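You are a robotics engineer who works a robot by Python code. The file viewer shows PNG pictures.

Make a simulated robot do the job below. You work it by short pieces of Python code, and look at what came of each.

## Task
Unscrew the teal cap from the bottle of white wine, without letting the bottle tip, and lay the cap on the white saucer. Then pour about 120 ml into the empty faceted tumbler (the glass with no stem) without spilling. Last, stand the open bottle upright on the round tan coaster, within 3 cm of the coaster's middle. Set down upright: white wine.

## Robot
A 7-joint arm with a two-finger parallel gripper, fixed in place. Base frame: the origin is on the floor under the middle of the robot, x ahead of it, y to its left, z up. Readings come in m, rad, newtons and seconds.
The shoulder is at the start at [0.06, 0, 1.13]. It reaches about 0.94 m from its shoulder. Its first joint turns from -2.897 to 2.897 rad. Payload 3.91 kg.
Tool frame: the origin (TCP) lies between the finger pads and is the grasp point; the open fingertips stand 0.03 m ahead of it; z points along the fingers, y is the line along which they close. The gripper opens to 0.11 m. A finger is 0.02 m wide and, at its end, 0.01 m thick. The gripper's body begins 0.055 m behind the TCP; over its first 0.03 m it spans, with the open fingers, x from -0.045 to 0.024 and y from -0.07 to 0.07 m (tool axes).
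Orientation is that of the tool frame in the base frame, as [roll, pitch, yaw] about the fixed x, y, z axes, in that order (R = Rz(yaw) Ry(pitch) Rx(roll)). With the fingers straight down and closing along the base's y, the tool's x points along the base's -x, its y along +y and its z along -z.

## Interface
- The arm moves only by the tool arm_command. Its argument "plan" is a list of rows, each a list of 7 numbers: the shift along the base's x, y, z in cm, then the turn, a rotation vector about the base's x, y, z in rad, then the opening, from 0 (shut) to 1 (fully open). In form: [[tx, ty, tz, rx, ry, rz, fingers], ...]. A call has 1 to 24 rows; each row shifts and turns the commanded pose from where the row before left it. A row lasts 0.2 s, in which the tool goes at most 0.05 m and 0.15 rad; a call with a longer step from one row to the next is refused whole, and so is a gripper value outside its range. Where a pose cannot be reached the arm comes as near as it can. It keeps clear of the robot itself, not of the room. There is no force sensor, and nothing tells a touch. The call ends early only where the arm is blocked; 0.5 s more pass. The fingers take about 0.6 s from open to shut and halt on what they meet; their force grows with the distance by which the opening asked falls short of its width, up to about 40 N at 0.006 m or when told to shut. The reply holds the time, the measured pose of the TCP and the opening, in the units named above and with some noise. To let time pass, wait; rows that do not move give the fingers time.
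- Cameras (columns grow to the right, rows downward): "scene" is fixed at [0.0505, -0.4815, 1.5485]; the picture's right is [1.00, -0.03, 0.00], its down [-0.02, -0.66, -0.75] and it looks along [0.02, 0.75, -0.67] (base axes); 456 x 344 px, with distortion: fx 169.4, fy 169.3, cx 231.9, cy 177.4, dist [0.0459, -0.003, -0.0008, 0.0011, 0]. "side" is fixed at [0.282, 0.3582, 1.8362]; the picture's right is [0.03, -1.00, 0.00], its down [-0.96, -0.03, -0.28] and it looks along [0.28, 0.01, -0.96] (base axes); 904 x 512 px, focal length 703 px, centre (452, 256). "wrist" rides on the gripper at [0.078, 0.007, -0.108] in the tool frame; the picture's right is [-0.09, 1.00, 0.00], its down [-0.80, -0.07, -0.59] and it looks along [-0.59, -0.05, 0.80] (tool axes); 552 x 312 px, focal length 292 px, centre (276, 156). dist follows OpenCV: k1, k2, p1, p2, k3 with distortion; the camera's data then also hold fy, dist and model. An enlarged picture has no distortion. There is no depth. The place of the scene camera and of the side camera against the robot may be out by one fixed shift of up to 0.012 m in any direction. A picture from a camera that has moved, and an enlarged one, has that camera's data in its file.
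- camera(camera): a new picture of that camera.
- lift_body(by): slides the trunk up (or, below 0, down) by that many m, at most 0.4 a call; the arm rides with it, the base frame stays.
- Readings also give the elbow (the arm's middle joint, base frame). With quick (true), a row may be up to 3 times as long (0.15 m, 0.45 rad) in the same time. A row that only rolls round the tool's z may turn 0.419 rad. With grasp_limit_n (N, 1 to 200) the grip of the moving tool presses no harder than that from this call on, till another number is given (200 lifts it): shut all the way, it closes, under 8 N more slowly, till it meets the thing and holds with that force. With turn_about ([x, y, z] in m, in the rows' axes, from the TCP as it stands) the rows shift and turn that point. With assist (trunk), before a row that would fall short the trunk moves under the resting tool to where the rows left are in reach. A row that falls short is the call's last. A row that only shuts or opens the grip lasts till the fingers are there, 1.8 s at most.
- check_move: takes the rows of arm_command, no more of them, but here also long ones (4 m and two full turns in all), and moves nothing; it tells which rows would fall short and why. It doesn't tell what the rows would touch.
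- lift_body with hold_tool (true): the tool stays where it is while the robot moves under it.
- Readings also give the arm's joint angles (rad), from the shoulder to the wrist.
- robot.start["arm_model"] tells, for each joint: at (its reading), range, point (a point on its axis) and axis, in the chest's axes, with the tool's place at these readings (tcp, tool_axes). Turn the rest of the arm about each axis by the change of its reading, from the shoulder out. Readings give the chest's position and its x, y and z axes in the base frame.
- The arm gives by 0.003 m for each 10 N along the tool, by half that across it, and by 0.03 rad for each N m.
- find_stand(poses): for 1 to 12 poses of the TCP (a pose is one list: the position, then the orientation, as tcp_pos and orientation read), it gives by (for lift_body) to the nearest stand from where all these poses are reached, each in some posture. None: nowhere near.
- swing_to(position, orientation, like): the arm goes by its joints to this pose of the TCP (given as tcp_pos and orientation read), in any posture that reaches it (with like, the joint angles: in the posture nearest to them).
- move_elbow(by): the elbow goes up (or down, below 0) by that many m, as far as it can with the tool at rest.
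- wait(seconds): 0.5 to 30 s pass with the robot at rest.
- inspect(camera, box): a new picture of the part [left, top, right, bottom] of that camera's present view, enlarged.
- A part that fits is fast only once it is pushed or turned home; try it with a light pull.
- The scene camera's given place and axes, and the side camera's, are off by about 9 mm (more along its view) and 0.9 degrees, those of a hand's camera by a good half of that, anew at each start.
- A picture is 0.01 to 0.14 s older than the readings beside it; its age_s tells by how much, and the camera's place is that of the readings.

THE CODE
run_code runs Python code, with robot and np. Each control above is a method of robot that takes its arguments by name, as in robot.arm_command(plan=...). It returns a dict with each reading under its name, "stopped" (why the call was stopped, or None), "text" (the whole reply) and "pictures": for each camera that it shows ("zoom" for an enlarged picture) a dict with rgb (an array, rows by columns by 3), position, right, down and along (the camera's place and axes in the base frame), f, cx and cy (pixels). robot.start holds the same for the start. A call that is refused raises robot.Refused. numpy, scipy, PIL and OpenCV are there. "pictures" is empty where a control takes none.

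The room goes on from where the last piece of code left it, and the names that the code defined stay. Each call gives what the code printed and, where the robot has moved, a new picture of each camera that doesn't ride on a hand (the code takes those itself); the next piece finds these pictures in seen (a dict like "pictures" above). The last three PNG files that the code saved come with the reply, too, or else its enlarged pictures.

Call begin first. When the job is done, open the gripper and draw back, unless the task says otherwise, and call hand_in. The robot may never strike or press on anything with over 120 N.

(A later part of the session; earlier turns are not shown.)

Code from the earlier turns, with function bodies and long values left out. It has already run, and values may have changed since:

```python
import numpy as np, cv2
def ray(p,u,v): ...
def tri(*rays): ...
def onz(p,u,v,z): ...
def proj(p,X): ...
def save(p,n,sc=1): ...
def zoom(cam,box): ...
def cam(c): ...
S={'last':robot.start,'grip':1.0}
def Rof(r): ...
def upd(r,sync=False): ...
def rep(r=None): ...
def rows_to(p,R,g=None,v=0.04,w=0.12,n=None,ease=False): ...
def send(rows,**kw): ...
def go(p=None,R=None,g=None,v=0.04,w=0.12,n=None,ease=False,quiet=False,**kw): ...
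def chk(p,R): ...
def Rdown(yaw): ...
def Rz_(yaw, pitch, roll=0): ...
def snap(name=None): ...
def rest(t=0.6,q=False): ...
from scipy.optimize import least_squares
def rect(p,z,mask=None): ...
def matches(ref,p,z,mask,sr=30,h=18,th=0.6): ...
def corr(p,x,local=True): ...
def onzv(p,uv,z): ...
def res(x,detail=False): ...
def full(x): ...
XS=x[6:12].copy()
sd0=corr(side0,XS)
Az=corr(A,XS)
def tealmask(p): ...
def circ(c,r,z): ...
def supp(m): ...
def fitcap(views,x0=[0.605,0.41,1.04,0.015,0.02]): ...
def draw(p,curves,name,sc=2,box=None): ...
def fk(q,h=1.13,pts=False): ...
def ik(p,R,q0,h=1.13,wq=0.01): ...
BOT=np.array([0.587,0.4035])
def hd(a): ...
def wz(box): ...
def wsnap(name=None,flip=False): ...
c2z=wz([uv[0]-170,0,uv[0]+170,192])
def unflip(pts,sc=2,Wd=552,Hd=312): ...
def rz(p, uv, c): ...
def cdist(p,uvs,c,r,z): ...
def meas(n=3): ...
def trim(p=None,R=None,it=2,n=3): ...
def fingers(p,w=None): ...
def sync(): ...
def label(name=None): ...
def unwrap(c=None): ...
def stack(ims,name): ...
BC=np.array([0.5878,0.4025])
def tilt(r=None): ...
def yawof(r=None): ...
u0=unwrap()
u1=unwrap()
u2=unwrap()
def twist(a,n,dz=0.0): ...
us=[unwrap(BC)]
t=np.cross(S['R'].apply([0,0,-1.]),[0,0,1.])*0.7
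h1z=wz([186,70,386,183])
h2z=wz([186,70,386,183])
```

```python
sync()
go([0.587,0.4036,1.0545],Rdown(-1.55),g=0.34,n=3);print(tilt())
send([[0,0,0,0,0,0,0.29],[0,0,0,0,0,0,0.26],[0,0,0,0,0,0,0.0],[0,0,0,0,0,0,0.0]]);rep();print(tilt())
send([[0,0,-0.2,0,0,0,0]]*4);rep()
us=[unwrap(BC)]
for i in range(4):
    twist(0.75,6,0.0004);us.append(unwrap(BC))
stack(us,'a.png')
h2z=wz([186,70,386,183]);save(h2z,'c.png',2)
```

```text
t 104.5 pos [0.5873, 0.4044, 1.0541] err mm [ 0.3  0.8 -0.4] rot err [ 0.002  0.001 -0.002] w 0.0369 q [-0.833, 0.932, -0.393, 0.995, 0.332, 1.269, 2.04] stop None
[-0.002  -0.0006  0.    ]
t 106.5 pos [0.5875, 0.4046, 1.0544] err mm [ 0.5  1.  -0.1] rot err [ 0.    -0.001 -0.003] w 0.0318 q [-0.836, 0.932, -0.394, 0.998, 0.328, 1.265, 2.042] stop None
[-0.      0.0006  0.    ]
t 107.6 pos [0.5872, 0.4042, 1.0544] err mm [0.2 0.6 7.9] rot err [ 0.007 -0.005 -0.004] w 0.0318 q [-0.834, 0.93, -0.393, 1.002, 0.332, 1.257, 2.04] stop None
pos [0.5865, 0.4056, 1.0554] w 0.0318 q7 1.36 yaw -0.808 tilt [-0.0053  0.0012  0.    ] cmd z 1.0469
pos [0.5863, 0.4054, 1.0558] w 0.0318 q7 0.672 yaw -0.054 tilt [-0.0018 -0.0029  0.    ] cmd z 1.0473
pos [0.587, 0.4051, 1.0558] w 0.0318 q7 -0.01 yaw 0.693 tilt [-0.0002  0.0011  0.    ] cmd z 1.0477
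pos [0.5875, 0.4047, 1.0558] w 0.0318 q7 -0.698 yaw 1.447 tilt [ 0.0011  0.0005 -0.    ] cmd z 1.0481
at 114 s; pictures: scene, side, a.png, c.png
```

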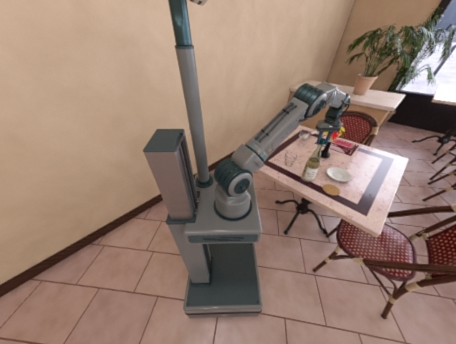

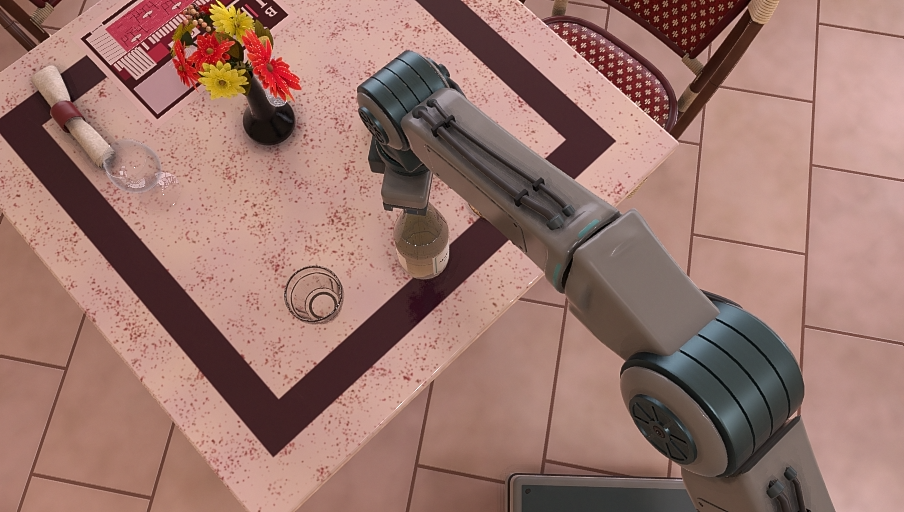

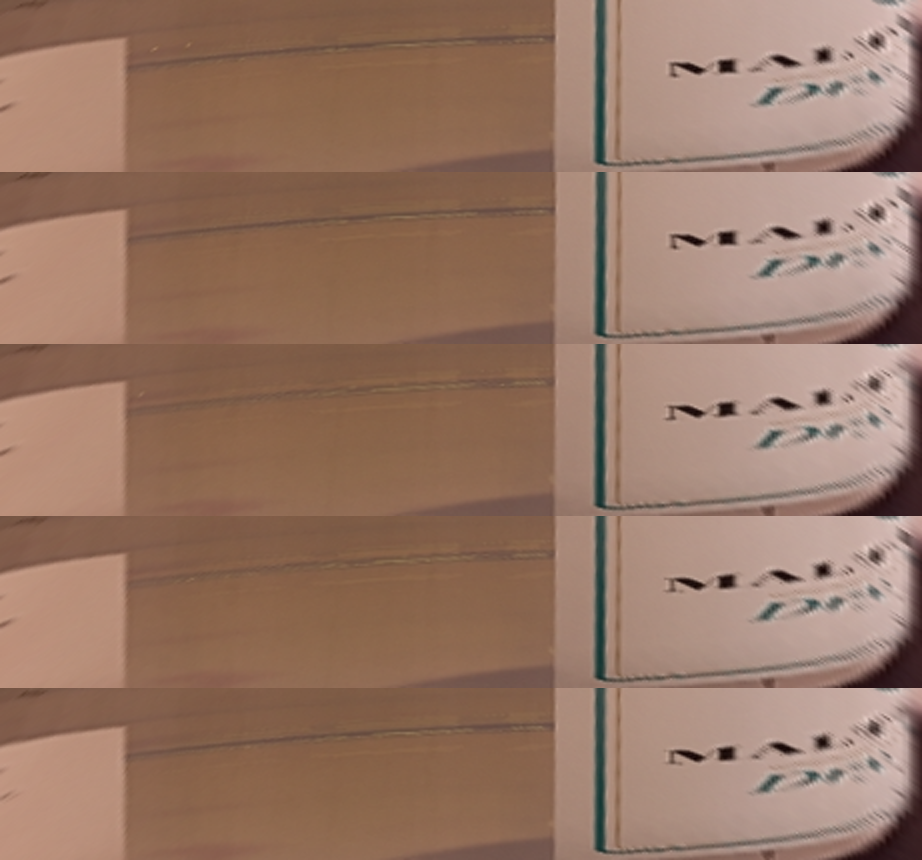

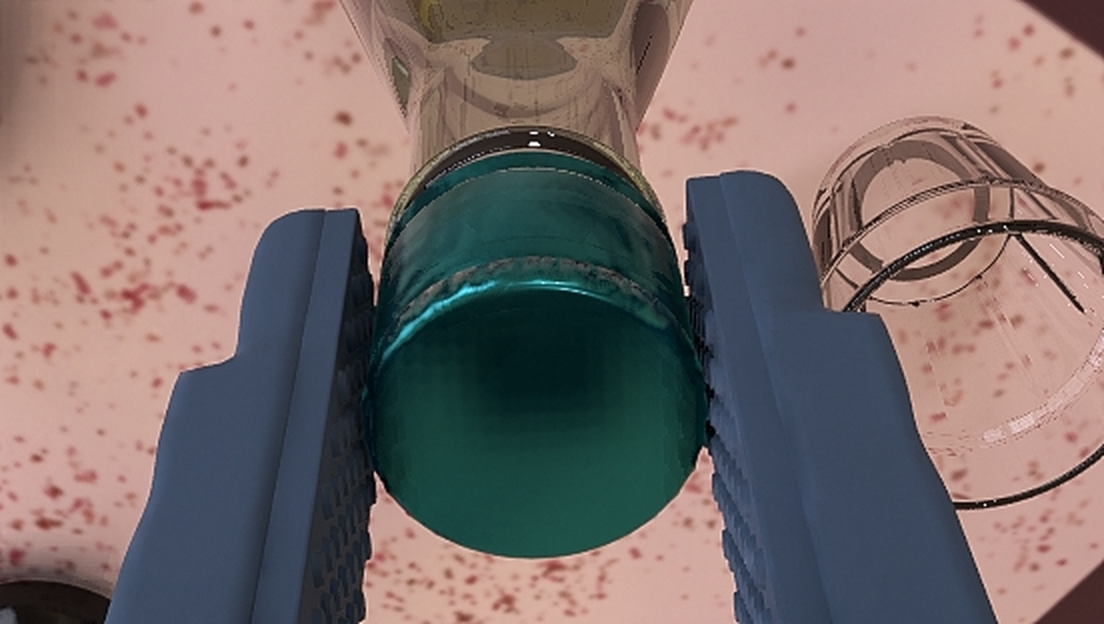

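```python
u0=unwrap(BC)
send([[0,0,0.2,0,0,0,0]]*4);rep()
send([[0,0,0.2,0,0,0,0]]*4);rep()
stack([u0,unwrap(BC)],'a.png')
h2z=wz([186,70,386,183]);save(h2z,'c.png',2)
```

```text
t 115.8 pos [0.5887, 0.4038, 1.057] err mm [1.7 0.2 0.9] rot err [-0.003  0.002 -0.004] w 0.0318 q [-0.552, 0.911, 0.223, 0.991, -0.187, 1.26, -0.698] stop None
t 116.9 pos [0.5866, 0.4049, 1.0645] err mm [-0.4  1.3  0.4] rot err [-0.003 -0.    -0.004] w 0.0318 q [-0.552, 0.902, 0.225, 0.984, -0.185, 1.274, -0.698] stop None
at 117 s; pictures: scene, side, a.png, c.png
```

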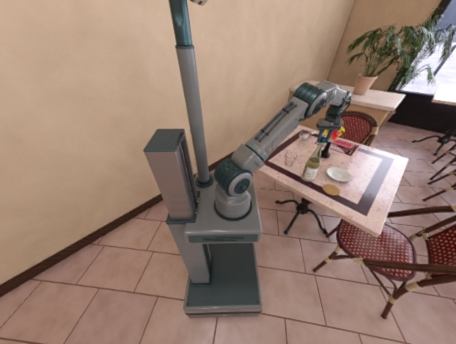

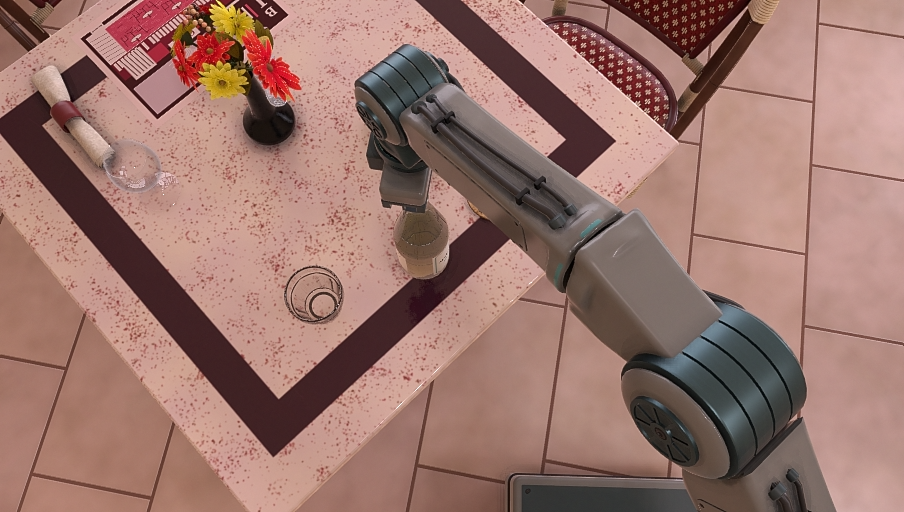

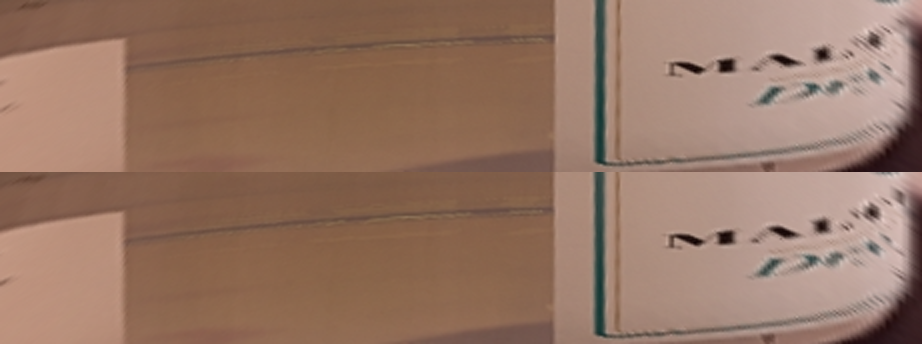

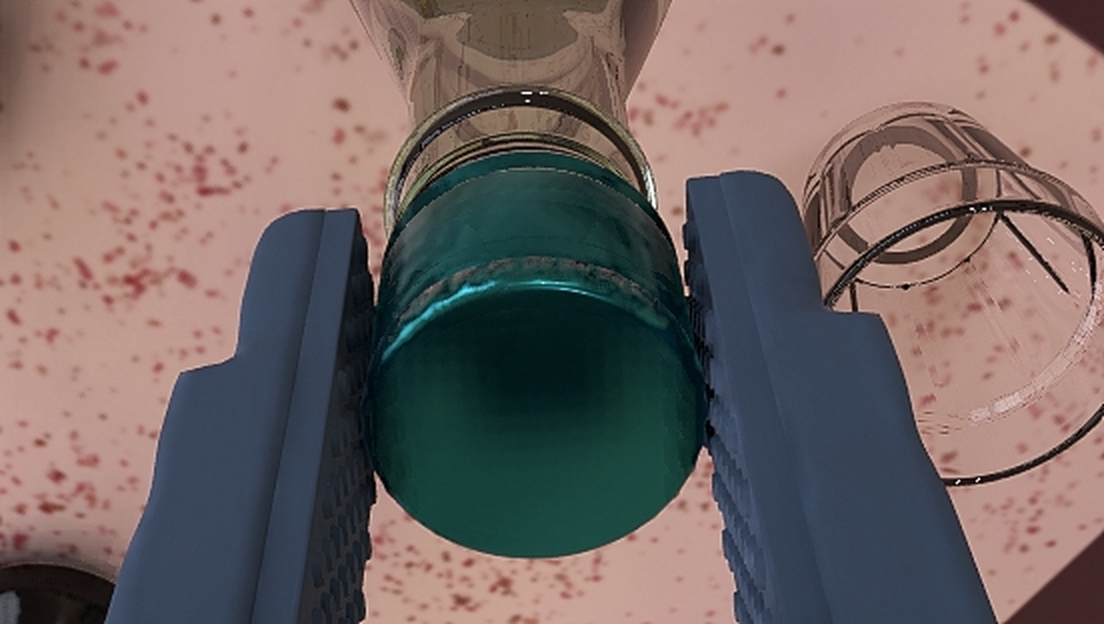

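```python
def reach():
    best=0
    for q4 in np.linspace(0.035,0.6,30):
        P=fk([0,0,0,q4,0,0,0],pts=True)[2];d=np.linalg.norm(P[5]-P[1])
        if d>best: best=d;b=q4
    return best,b
print(reach())
SA=np.array([0.806,0.4248])
def segd(P,c,z0=0.75,z1=1.05):
    t=np.linspace(0,1,30)[:,None];Q=np.vstack([P[i]+(P[i+1]-P[i])*t for i in range(1,len(P)-1)])
    return np.min(np.sqrt(((Q[:,:2]-c)**2).sum(1)+np.maximum(0,Q[:,2]-z1)**2))
for yaw,pit in [(0.9,0.785),(0.9,0.7),(1.0,0.7),(0.8,0.785),(1.0,0.785)]:
  for h in (0.93,0.98,1.03):
    p=np.array([*SA,0.78])-0.008*hd(0.5)
    q,e=ik(p,Rz_(yaw,pit),[-0.4,1.2,0,0.5,0,0.3,0],h)
    P=fk(q,h,True)[2];print(yaw,pit,h,q.round(2),round(e,4),round(segd(np.vstack([P,p]),BOT),3),P[3].round(2))
# saucer shape
for pt in [(953,517),(825,476),(830,573)]: print(np.array(rz(c2z,unflip([pt])[0],SA)))
s=least_squares(lambda x:np.r_[cdist(Az,np.array([(379,108),(550,108),(464,31),(464,186)],float),x,x[2],x[3]),cdist(c2z,unflip([(953,517),(825,476),(800,569),(720,482),(900,553)]),x,x[2],x[3])],[*SA,0.073,0.768],x_scale=0.001,diff_step=1e-3);print('rim',s.x,s.fun)
s=least_squares(lambda x:np.r_[cdist(Az,np.array([(427,114),(502,114),(464,79),(464,149)],float),x,x[2],x[3]),cdist(c2z,unflip([(728,543),(866,539),(797,520),(797,562)]),x,x[2],x[3])],[*SA,0.03,0.755],x_scale=0.001,diff_step=1e-3);print('well',s.x,s.fun)
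```

```text
(np.float64(0.7338790608306551), np.float64(0.21034482758620687))
0.9 0.785 0.93 [-0.33  1.3   0.4   0.62  0.04  0.55 -0.63] 0.0002 0.147 [0.41 0.13 1.  ]
0.9 0.785 0.98 [-0.32  1.39  0.43  0.6   0.03  0.5  -0.67] 0.0002 0.147 [0.41 0.14 1.02]
0.9 0.785 1.03 [-0.34  1.5   0.44  0.51  0.05  0.49 -0.71] 0.0002 0.146 [0.41 0.14 1.02]
0.9 0.7 0.93 [-0.26  1.29  0.53  0.74 -0.02  0.41 -0.67] 0.0002 0.153 [0.42 0.11 1.01]
0.9 0.7 0.98 [-0.25  1.38  0.57  0.71 -0.04  0.36 -0.71] 0.0003 0.153 [0.42 0.11 1.02]
0.9 0.7 1.03 [-0.26  1.48  0.59  0.63 -0.04  0.35 -0.77] 0.0003 0.153 [0.42 0.12 1.03]
1.0 0.7 0.93 [-0.25  1.33  0.58  0.66  0.05  0.52 -0.84] 0.0002 0.166 [0.42 0.11 0.99]
1.0 0.7 0.98 [-0.25  1.42  0.61  0.62  0.04  0.48 -0.89] 0.0003 0.167 [0.42 0.11 1.01]
1.0 0.7 1.03 [-0.27  1.53  0.61  0.52  0.07  0.48 -0.96] 0.0003 0.166 [0.42 0.12 1.01]
0.8 0.785 0.93 [-0.35  1.26  0.34  0.69  0.01  0.47 -0.47] 0.0001 0.133 [0.41 0.14 1.01]
0.8 0.785 0.98 [-0.35  1.35  0.36  0.67 -0.01  0.42 -0.49] 0.0002 0.134 [0.41 0.14 1.03]
0.8 0.785 1.03 [-0.36  1.45  0.38  0.6  -0.01  0.39 -0.53] 0.0002 0.133 [0.41 0.15 1.04]
1.0 0.785 0.93 [-0.32  1.35  0.43  0.52  0.1   0.66 -0.78] 0.0002 0.158 [0.41 0.13 0.98]
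1.0 0.785 0.98 [-0.33  1.44  0.45  0.48  0.1   0.62 -0.82] 0.0003 0.158 [0.42 0.14 1.  ]
1.0 0.785 1.03 [-0.36  1.57  0.42  0.33  0.16  0.64 -0.87] 0.0006 0.156 [0.41 0.15 1.  ]
[-0.0757  0.7681]
[-0.0182  0.787 ]
[-0.0149  0.7408]
rim [0.8057 0.424  0.0749 0.7691] [0.1734 0.2214 0.1709 0.496  0.1209 0.222  0.9028 1.2933 0.2508]
well [0.8055 0.4244 0.0336 0.7572] [0.2898 0.6194 0.3754 0.5137 0.0405 0.405  0.4485 0.4164]
at 117 s; pictures: none, as the robot has not moved
```

```python
go(S['p']+[0.0,0.0003,-0.0085],n=5)
send([[0,0,0,0,0,0,0.29],[0,0,0,0,0,0,0.33],[0,0,0,0,0,0,0.55],[0,0,0,0,0,0,0.55]]);rep()
h2z=wz([186,70,386,183]);save(h2z,'a.png',2)
go(S['p']+[0,0,0.05],v=0.02,quiet=True)
go(np.array([*BOT,1.10])-0.05*hd(0.9),Rz_(0.9,1.1),v=0.02,w=0.1)
r=robot.lift_body(by=-0.17,hold_tool=True);upd(r);rep();print(r['text'])
```

```text
t 118.3 pos [0.5874, 0.406, 1.0578] err mm [0.4 2.1 2.2] rot err [-0.005  0.    -0.004] w 0.0318 q [-0.555, 0.909, 0.223, 0.995, -0.188, 1.258, -0.693] stop None
t 119.6 pos [0.5866, 0.4064, 1.057] err mm [-0.4  2.5  1.4] rot err [-0.005  0.    -0.003] w 0.0609 q [-0.555, 0.908, 0.223, 0.995, -0.187, 1.26, -0.693] stop None
t 122.8 pos [0.5566, 0.3667, 1.1014] err mm [0.7 2.4 1.4] rot err [-0.006  0.004 -0.005] w 0.0609 q [-0.429, 0.51, 0.22, 1.653, 0.049, 0.545, -0.333] stop None
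t 125.9 pos [0.5551, 0.3674, 1.1036] err mm [-0.8  3.1  3.6] rot err [ 0.002  0.004 -0.004] w 0.0609 q [-0.459, 0.386, 0.188, 1.337, 0.07, 0.974, -0.305] stop None
clock: 125.9
tcp_pos: [0.5551, 0.3674, 1.1036]
orientation: [3.137, 0.47, -2.248]
width: 0.0609
joint angles: [-0.459, 0.386, 0.188, 1.337, 0.07, 0.974, -0.305]
elbow: [0.2175, 0.0852, 1.2962]
trunk travel left (down, up): [-0.405, 0.205]
chest position: [0.0005, 0.0008, 0.9616]
chest axes: [[1.0, 0.0, 0.0], [0.0, 1.0, -0.0001], [0.0, 0.0001, 1.0]]
at 126 s; pictures: scene, side, a.png
```

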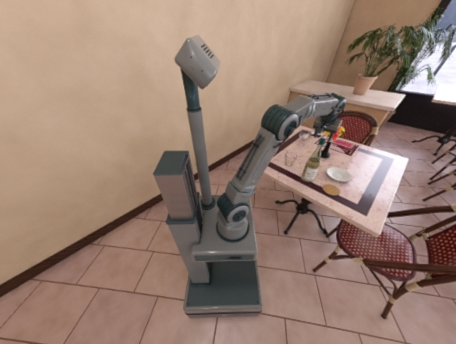

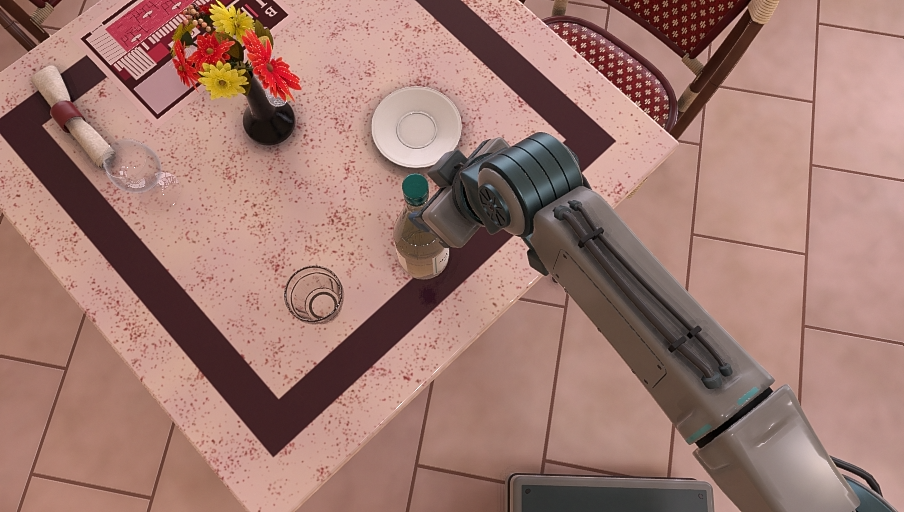

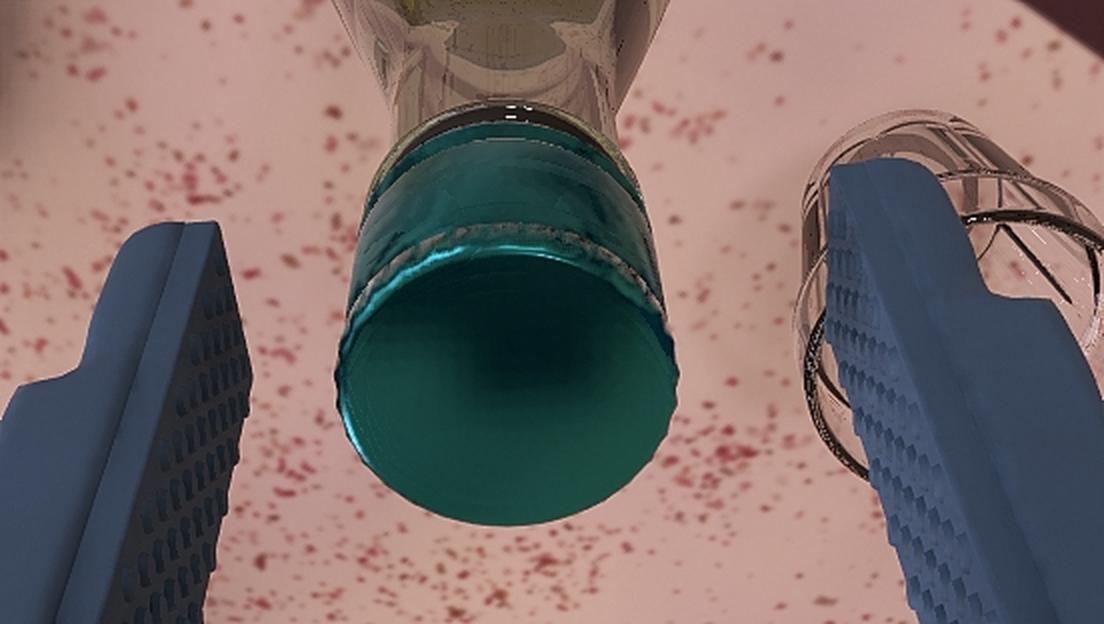

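```python
sync()
RC=Rz_(0.9,0.75);zh=RC.apply([0,0,1.])
BOT=np.array([0.5877,0.4045])
Pc=np.array([*BOT,1.051-0.009])-0.018*zh
go(Pc-0.05*zh,RC,v=0.02,w=0.1);rest()
uv=proj(wsnap(),[*BOT,1.036]);k1=wz([uv[0]-100,uv[1]-56,uv[0]+100,uv[1]+57])
draw(k1,[circ(BOT,0.0157,1.051),circ(BOT,0.0157,1.022)]+fingers(k1),'a.png',2)
uv=proj(sd0,[*BOT,1.0]);k2=corr(zoom('side',[uv[0]-75,uv[1]-43,uv[0]+75,uv[1]+43]),XS)
draw(k2,[circ(BOT,0.0157,1.051),circ(BOT,0.0157,1.022)],'b.png',1.5);
```

```text
t 128.1 pos [0.5569, 0.3646, 1.0874] err mm [ 0.1 -0.9 -1. ] rot err [-0.005 -0.001  0.004] w 0.0609 q [-0.276, 0.269, 0.335, 1.682, 0.365, 0.449, -0.609] stop None
t 128.7 pos [0.557, 0.3649, 1.0872] err mm [ 0.2 -0.6 -1.2] rot err [-0.007  0.001  0.004] w 0.0609 q [-0.276, 0.269, 0.335, 1.681, 0.365, 0.45, -0.609] stop None
view 11 [0.4689 0.2644 1.105 ]
at 129 s; pictures: scene, side, a.png, b.png
```

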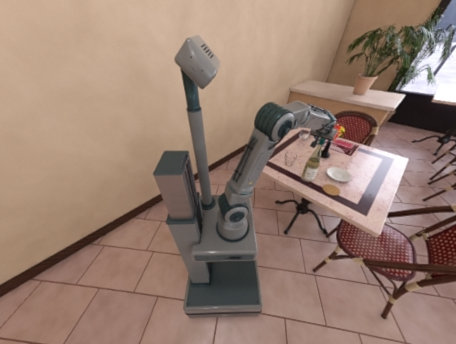

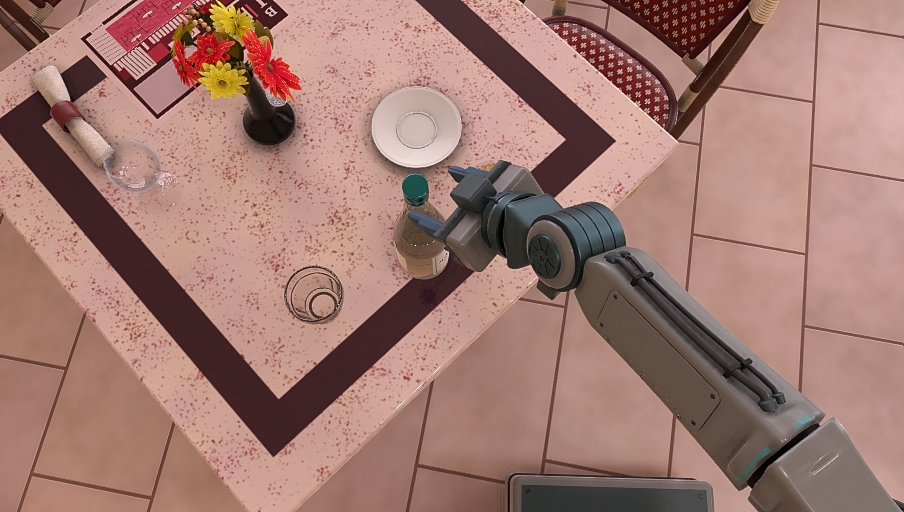

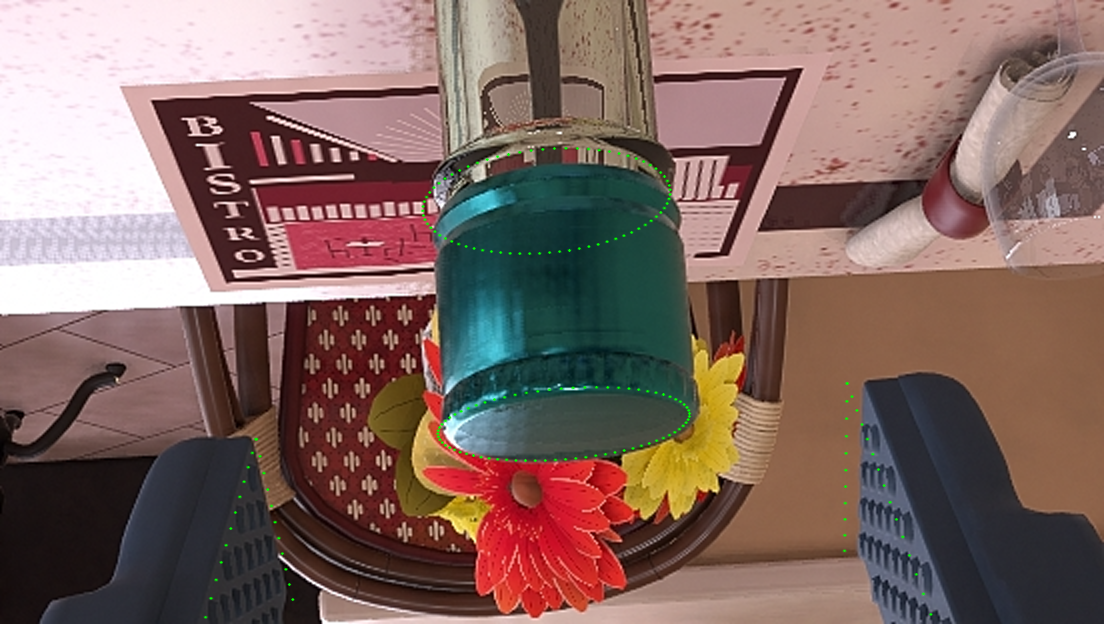

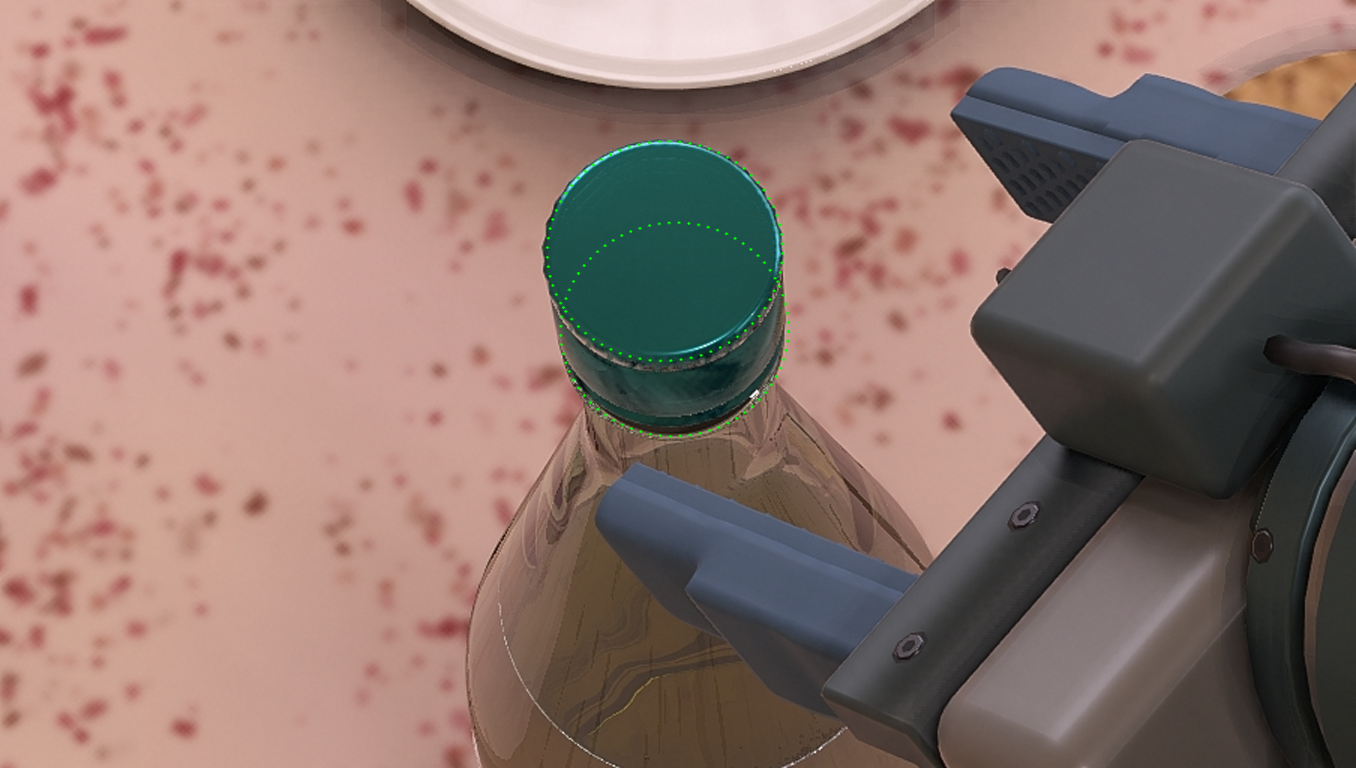

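```python
sync()
go(Pc+[0,0,0.0005],RC,v=0.012,g=0.45);rest()
mp,mR=meas(1);e=Pc+[0,0,0.0005]-mp
if np.abs(e).max()>0.0012: 
    go(S['p']+e*0.6,n=2)
send([[0,0,0,0,0,0,0.35],[0,0,0,0,0,0,0.31],[0,0,0,0,0,0,0.0],[0,0,0,0,0,0,0.0]],grasp_limit_n=15);rep()
Pcap=np.array(S['last']['tcp_pos'])
k1=wz([176,70,376,183]);save(k1,'a.png',2)
go(S['p']+[0,0,0.012],n=4)
k1=wz([176,50,376,163]);save(k1,'b.png',2)
```

```text
t 131.1 pos [0.5799, 0.3947, 1.0558] err mm [0.4 0.5 1. ] rot err [0.001 0.001 0.004] w 0.05 q [-0.333, 0.384, 0.314, 1.616, 0.323, 0.389, -0.574] stop None
t 131.7 pos [0.5798, 0.3946, 1.0557] err mm [0.3 0.4 0.9] rot err [ 0.002 -0.001  0.002] w 0.05 q [-0.333, 0.382, 0.314, 1.618, 0.325, 0.387, -0.574] stop None
t 134.6 pos [0.579, 0.3943, 1.0554] err mm [-0.5  0.1  0.6] rot err [0.001 0.001 0.004] w 0.0326 q [-0.337, 0.384, 0.312, 1.616, 0.321, 0.389, -0.572] stop None
t 136.0 pos [0.5789, 0.3921, 1.0681] err mm [-0.6 -2.1  1.3] rot err [-0.002  0.001  0.003] w 0.0326 q [-0.344, 0.374, 0.3, 1.592, 0.309, 0.422, -0.553] stop None
at 136 s; pictures: scene, side, a.png, b.png
```

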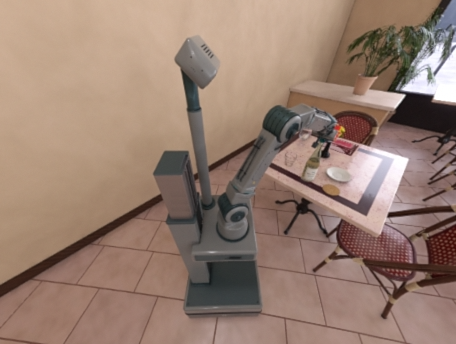

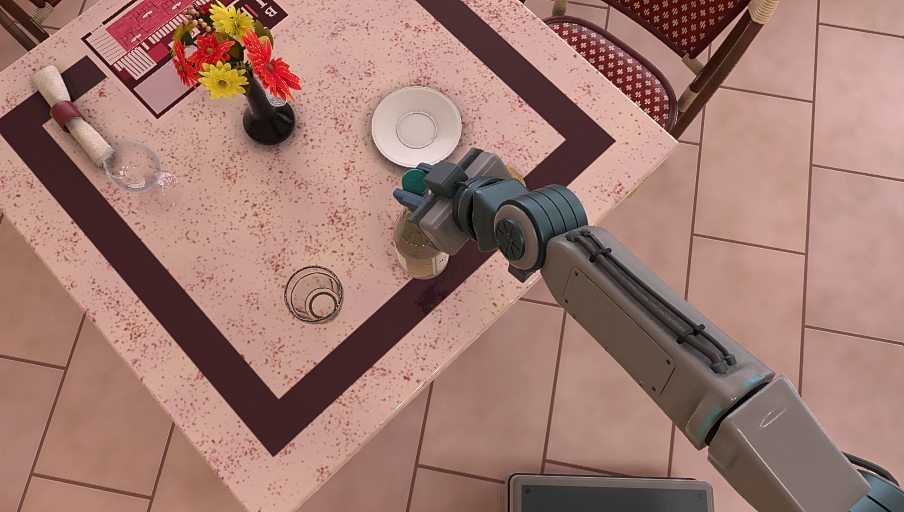

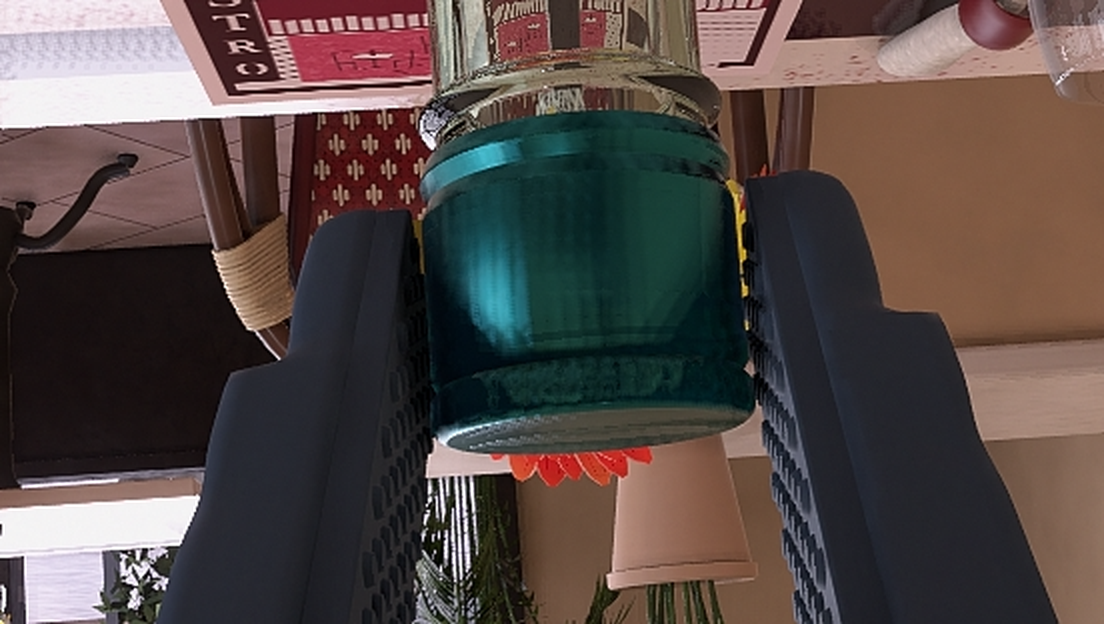

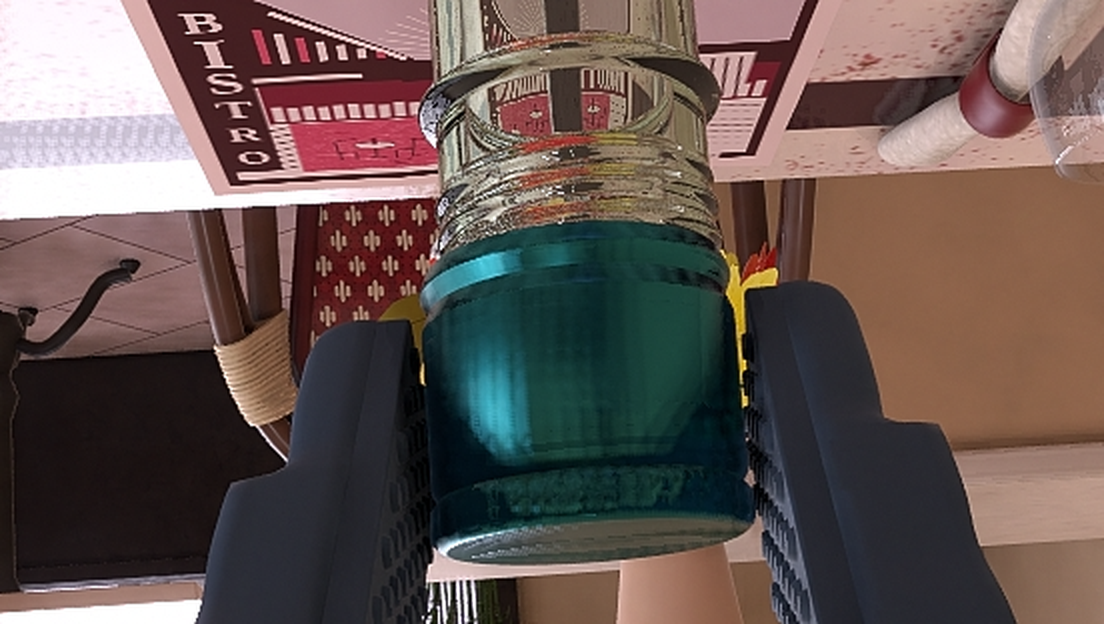

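```python
go(S['p']+[0,0.0005,0.022],n=6)
go(S['p']+[0,0,0.03],n=3,quiet=True)
offc=np.array([*BOT,1.0235])-Pcap;print(offc)
PS=np.array([0.8035,0.423,0.756])-offc
path=[np.array([0.72,0.32,1.11]),np.array([0.77,0.365,0.92]),PS+[0,0,0.04],PS]
rows=[];p=S['p']
for q in path: rows.append([*map(float,(q-p)*100),0,0,0,0]);p=q
print(robot.check_move(plan=rows)['text'])
go(path[0],v=0.03,ease=True);print(S['last']['elbow'])
```

```text
t 137.6 pos [0.5787, 0.3944, 1.0903] err mm [-0.8 -0.3  1.5] rot err [0.002 0.001 0.002] w 0.0326 q [-0.358, 0.356, 0.288, 1.552, 0.295, 0.473, -0.524] stop None
[ 0.0087  0.0102 -0.0319]
every row is in reach
t 140.7 pos [0.7201, 0.321, 1.107] err mm [ 0.1  1.  -3. ] rot err [0.001 0.002 0.002] w 0.0326 q [-0.183, 0.627, 0.298, 1.075, 0.314, 0.759, -0.689] stop None
[0.3073, 0.056, 1.249]
at 141 s; pictures: scene, side
```

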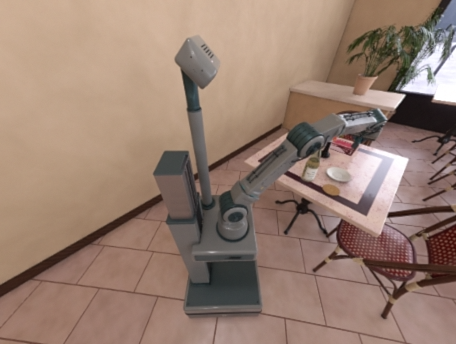

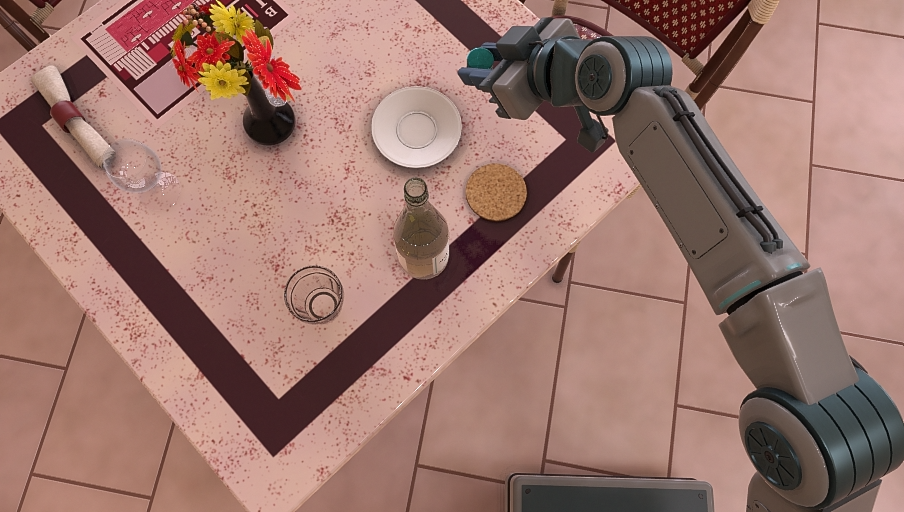

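```python
go(path[1],v=0.03,ease=True);print(S['last']['elbow'])
go(path[2],v=0.02,ease=True);print(S['last']['elbow'])
k=wsnap('a.png',True)
save(zoom('scene',[290,120,380,200]),'b.png',2)
```

```text
t 143.3 pos [0.7687, 0.3651, 0.9225] err mm [-1.3  0.1  2.5] rot err [0.    0.    0.003] w 0.0326 q [-0.22, 0.946, 0.339, 1.038, 0.305, 0.489, -0.799] stop None
[0.378, 0.0817, 1.1557]
t 145.5 pos [0.7966, 0.4115, 0.8287] err mm [ 1.8 -1.3  0.8] rot err [-0.001  0.001  0.003] w 0.0326 q [-0.325, 1.218, 0.304, 0.745, 0.274, 0.494, -0.773] stop None
[0.4065, 0.1252, 1.0579]
view 12 [0.7088 0.3121 0.8467]
at 146 s; pictures: scene, side, a.png, b.png
```

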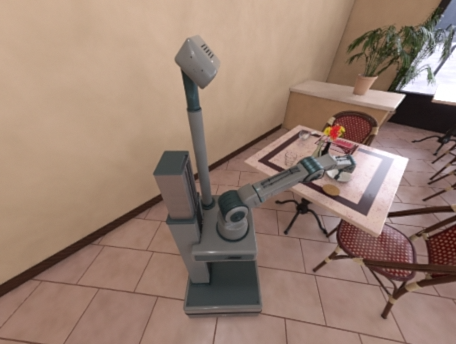

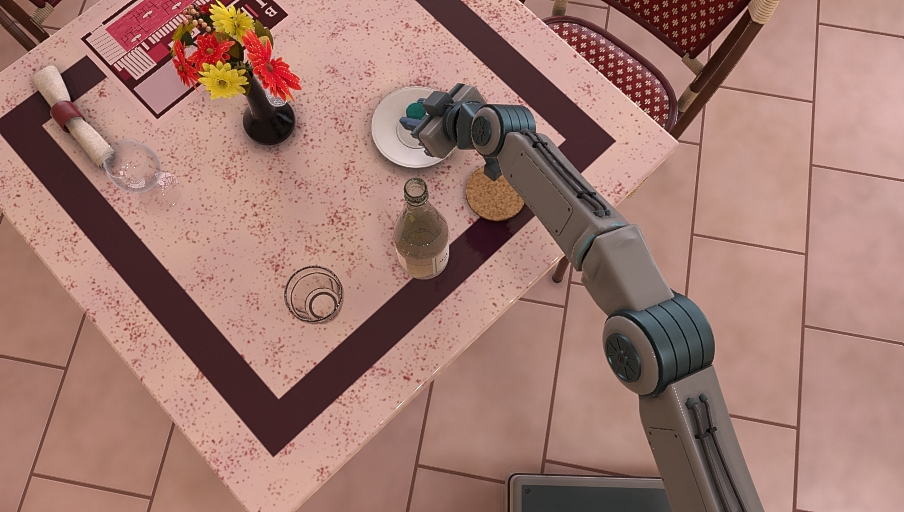

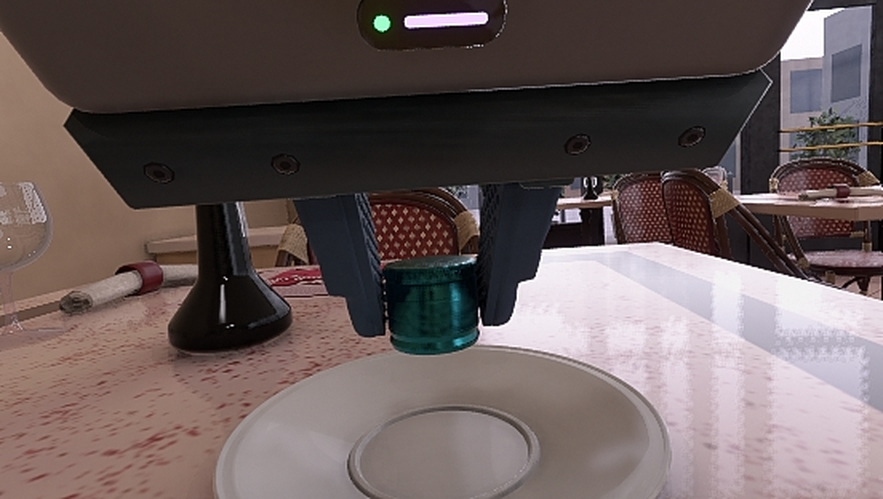

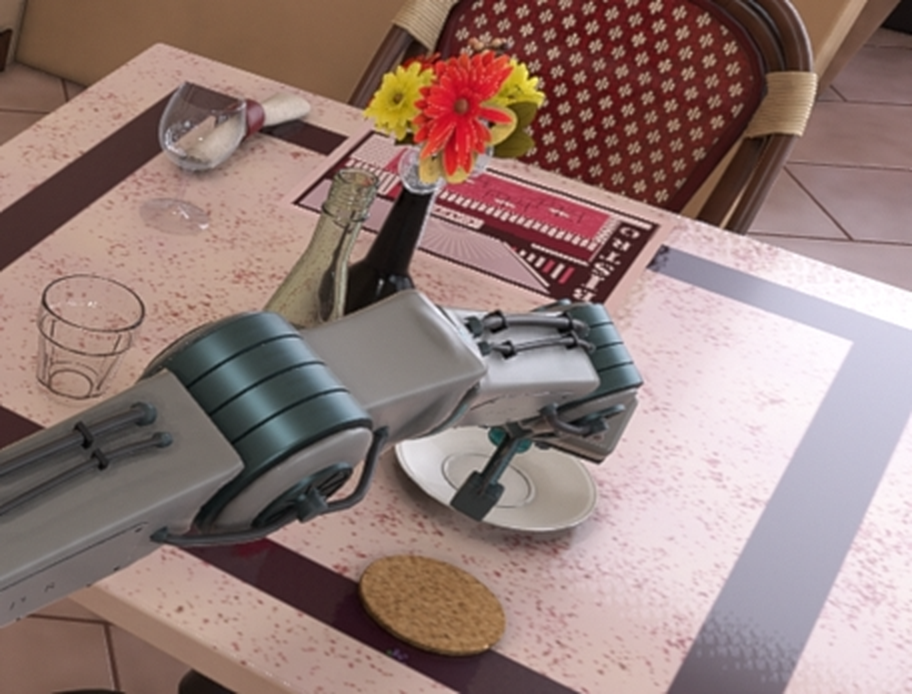

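```python
go(PS+[0,0,0.005],v=0.01,ease=True)
for i in range(5):
    z0=S['last']['tcp_pos'][2]
    go(S['p']+[0,0,-0.002],n=1)
    if S['last']['tcp_pos'][2]-S['p'][2]>0.0022 and z0-S['last']['tcp_pos'][2]<0.0006: break
k1=wz([176,50,376,163]);save(k1['rgb'][::-1,::-1].copy(),'a.png',2)
```

```text
t 147.1 pos [0.7966, 0.4118, 0.7924] err mm [ 1.8 -1.  -0.5] rot err [0.001 0.004 0.007] w 0.0326 q [-0.318, 1.272, 0.325, 0.738, 0.274, 0.454, -0.806] stop None
t 148.4 pos [0.7971, 0.4119, 0.7914] err mm [ 2.3 -0.9  0.5] rot err [-0.001  0.004  0.004] w 0.0326 q [-0.318, 1.276, 0.325, 0.737, 0.274, 0.454, -0.806] stop None
t 149.1 pos [0.7971, 0.4122, 0.7896] err mm [ 2.3 -0.6  0.7] rot err [-0.003  0.004  0.002] w 0.0326 q [-0.319, 1.283, 0.325, 0.73, 0.274, 0.454, -0.806] stop None
t 150.3 pos [0.7947, 0.4114, 0.7872] err mm [-0.1 -1.4  0.3] rot err [ 0.008 -0.005  0.004] w 0.0326 q [-0.309, 1.276, 0.342, 0.759, 0.278, 0.424, -0.827] stop None
t 151.6 pos [0.7969, 0.4131, 0.7851] err mm [2.1 0.3 0.2] rot err [0.006 0.003 0.003] w 0.0326 q [-0.312, 1.286, 0.339, 0.74, 0.276, 0.438, -0.82] stop None
t 152.2 pos [0.7948, 0.4128, 0.7845] err mm [0.  0.  1.6] rot err [0.006 0.    0.003] w 0.0326 q [-0.311, 1.285, 0.34, 0.75, 0.276, 0.429, -0.824] stop None
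at 152 s; pictures: scene, side, a.png
```

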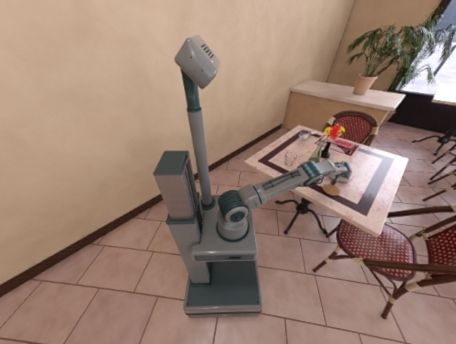

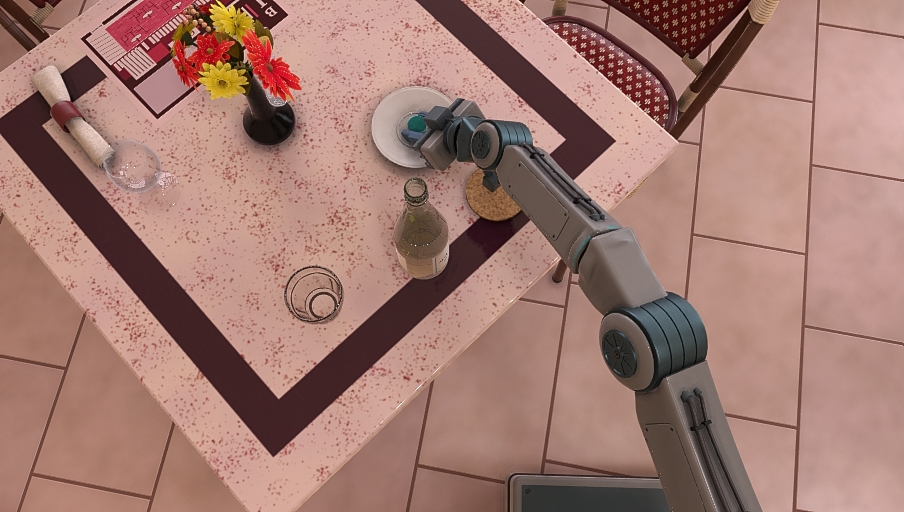

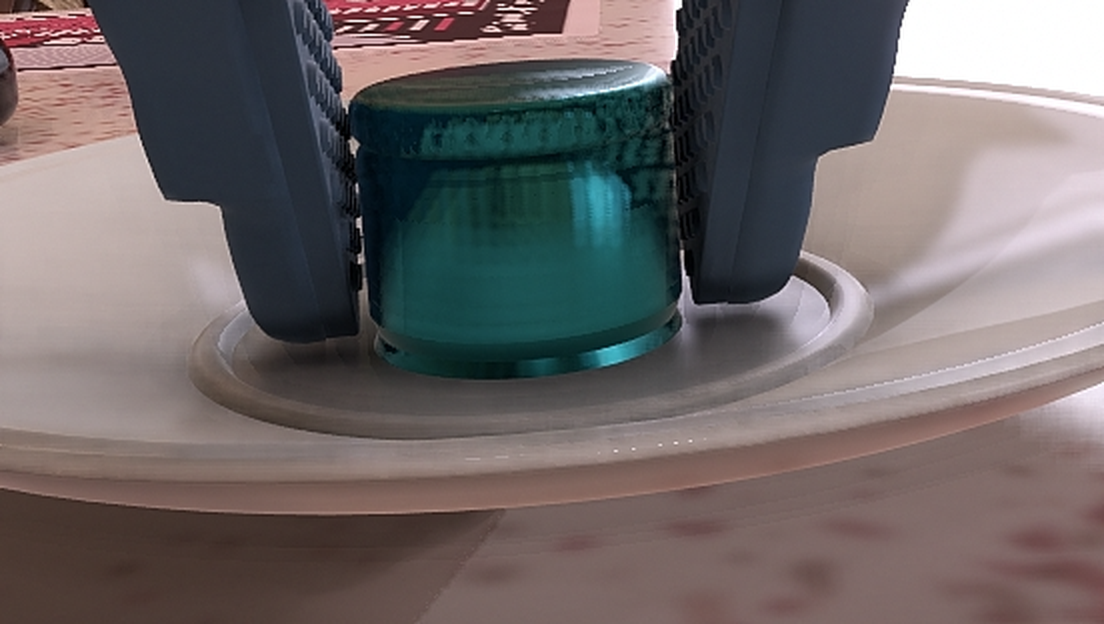

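```python
send([[0,0,0.1,0,0,0,0.0],[0,0,0,0,0,0,0.33],[0,0,0,0,0,0,0.39],[0,0,0,0,0,0,0.39]],grasp_limit_n=200);rep()
go(S['p']+[0,0,0.045]-0.01*hd(0.9),v=0.012)
k=wsnap('a.png',True)
go(path[1]+[-0.01,-0.02,0],v=0.03,quiet=True)
go([0.68,0.27,0.98],v=0.03,g=1.0)
save(zoom('side',[340,70,560,290]),'b.png')
```

```text
t 153.5 pos [0.7951, 0.4129, 0.7845] err mm [0.3 0.1 0.6] rot err [0.005 0.001 0.003] w 0.0431 q [-0.312, 1.286, 0.339, 0.747, 0.276, 0.433, -0.822] stop None
t 154.8 pos [0.7873, 0.4056, 0.8289] err mm [-1.3  0.6  0. ] rot err [0.005 0.001 0.003] w 0.0431 q [-0.293, 1.173, 0.337, 0.853, 0.276, 0.436, -0.798] stop None
view 13 [0.7008 0.3057 0.8459]
t 157.6 pos [0.6766, 0.2718, 0.9806] err mm [-3.4  1.8  0.6] rot err [ 0.004 -0.001 -0.001] w 0.1098 q [0.094, 0.592, 0.546, 1.58, 0.447, 0.375, -0.995] stop None
at 158 s; pictures: scene, side, a.png, b.png
```

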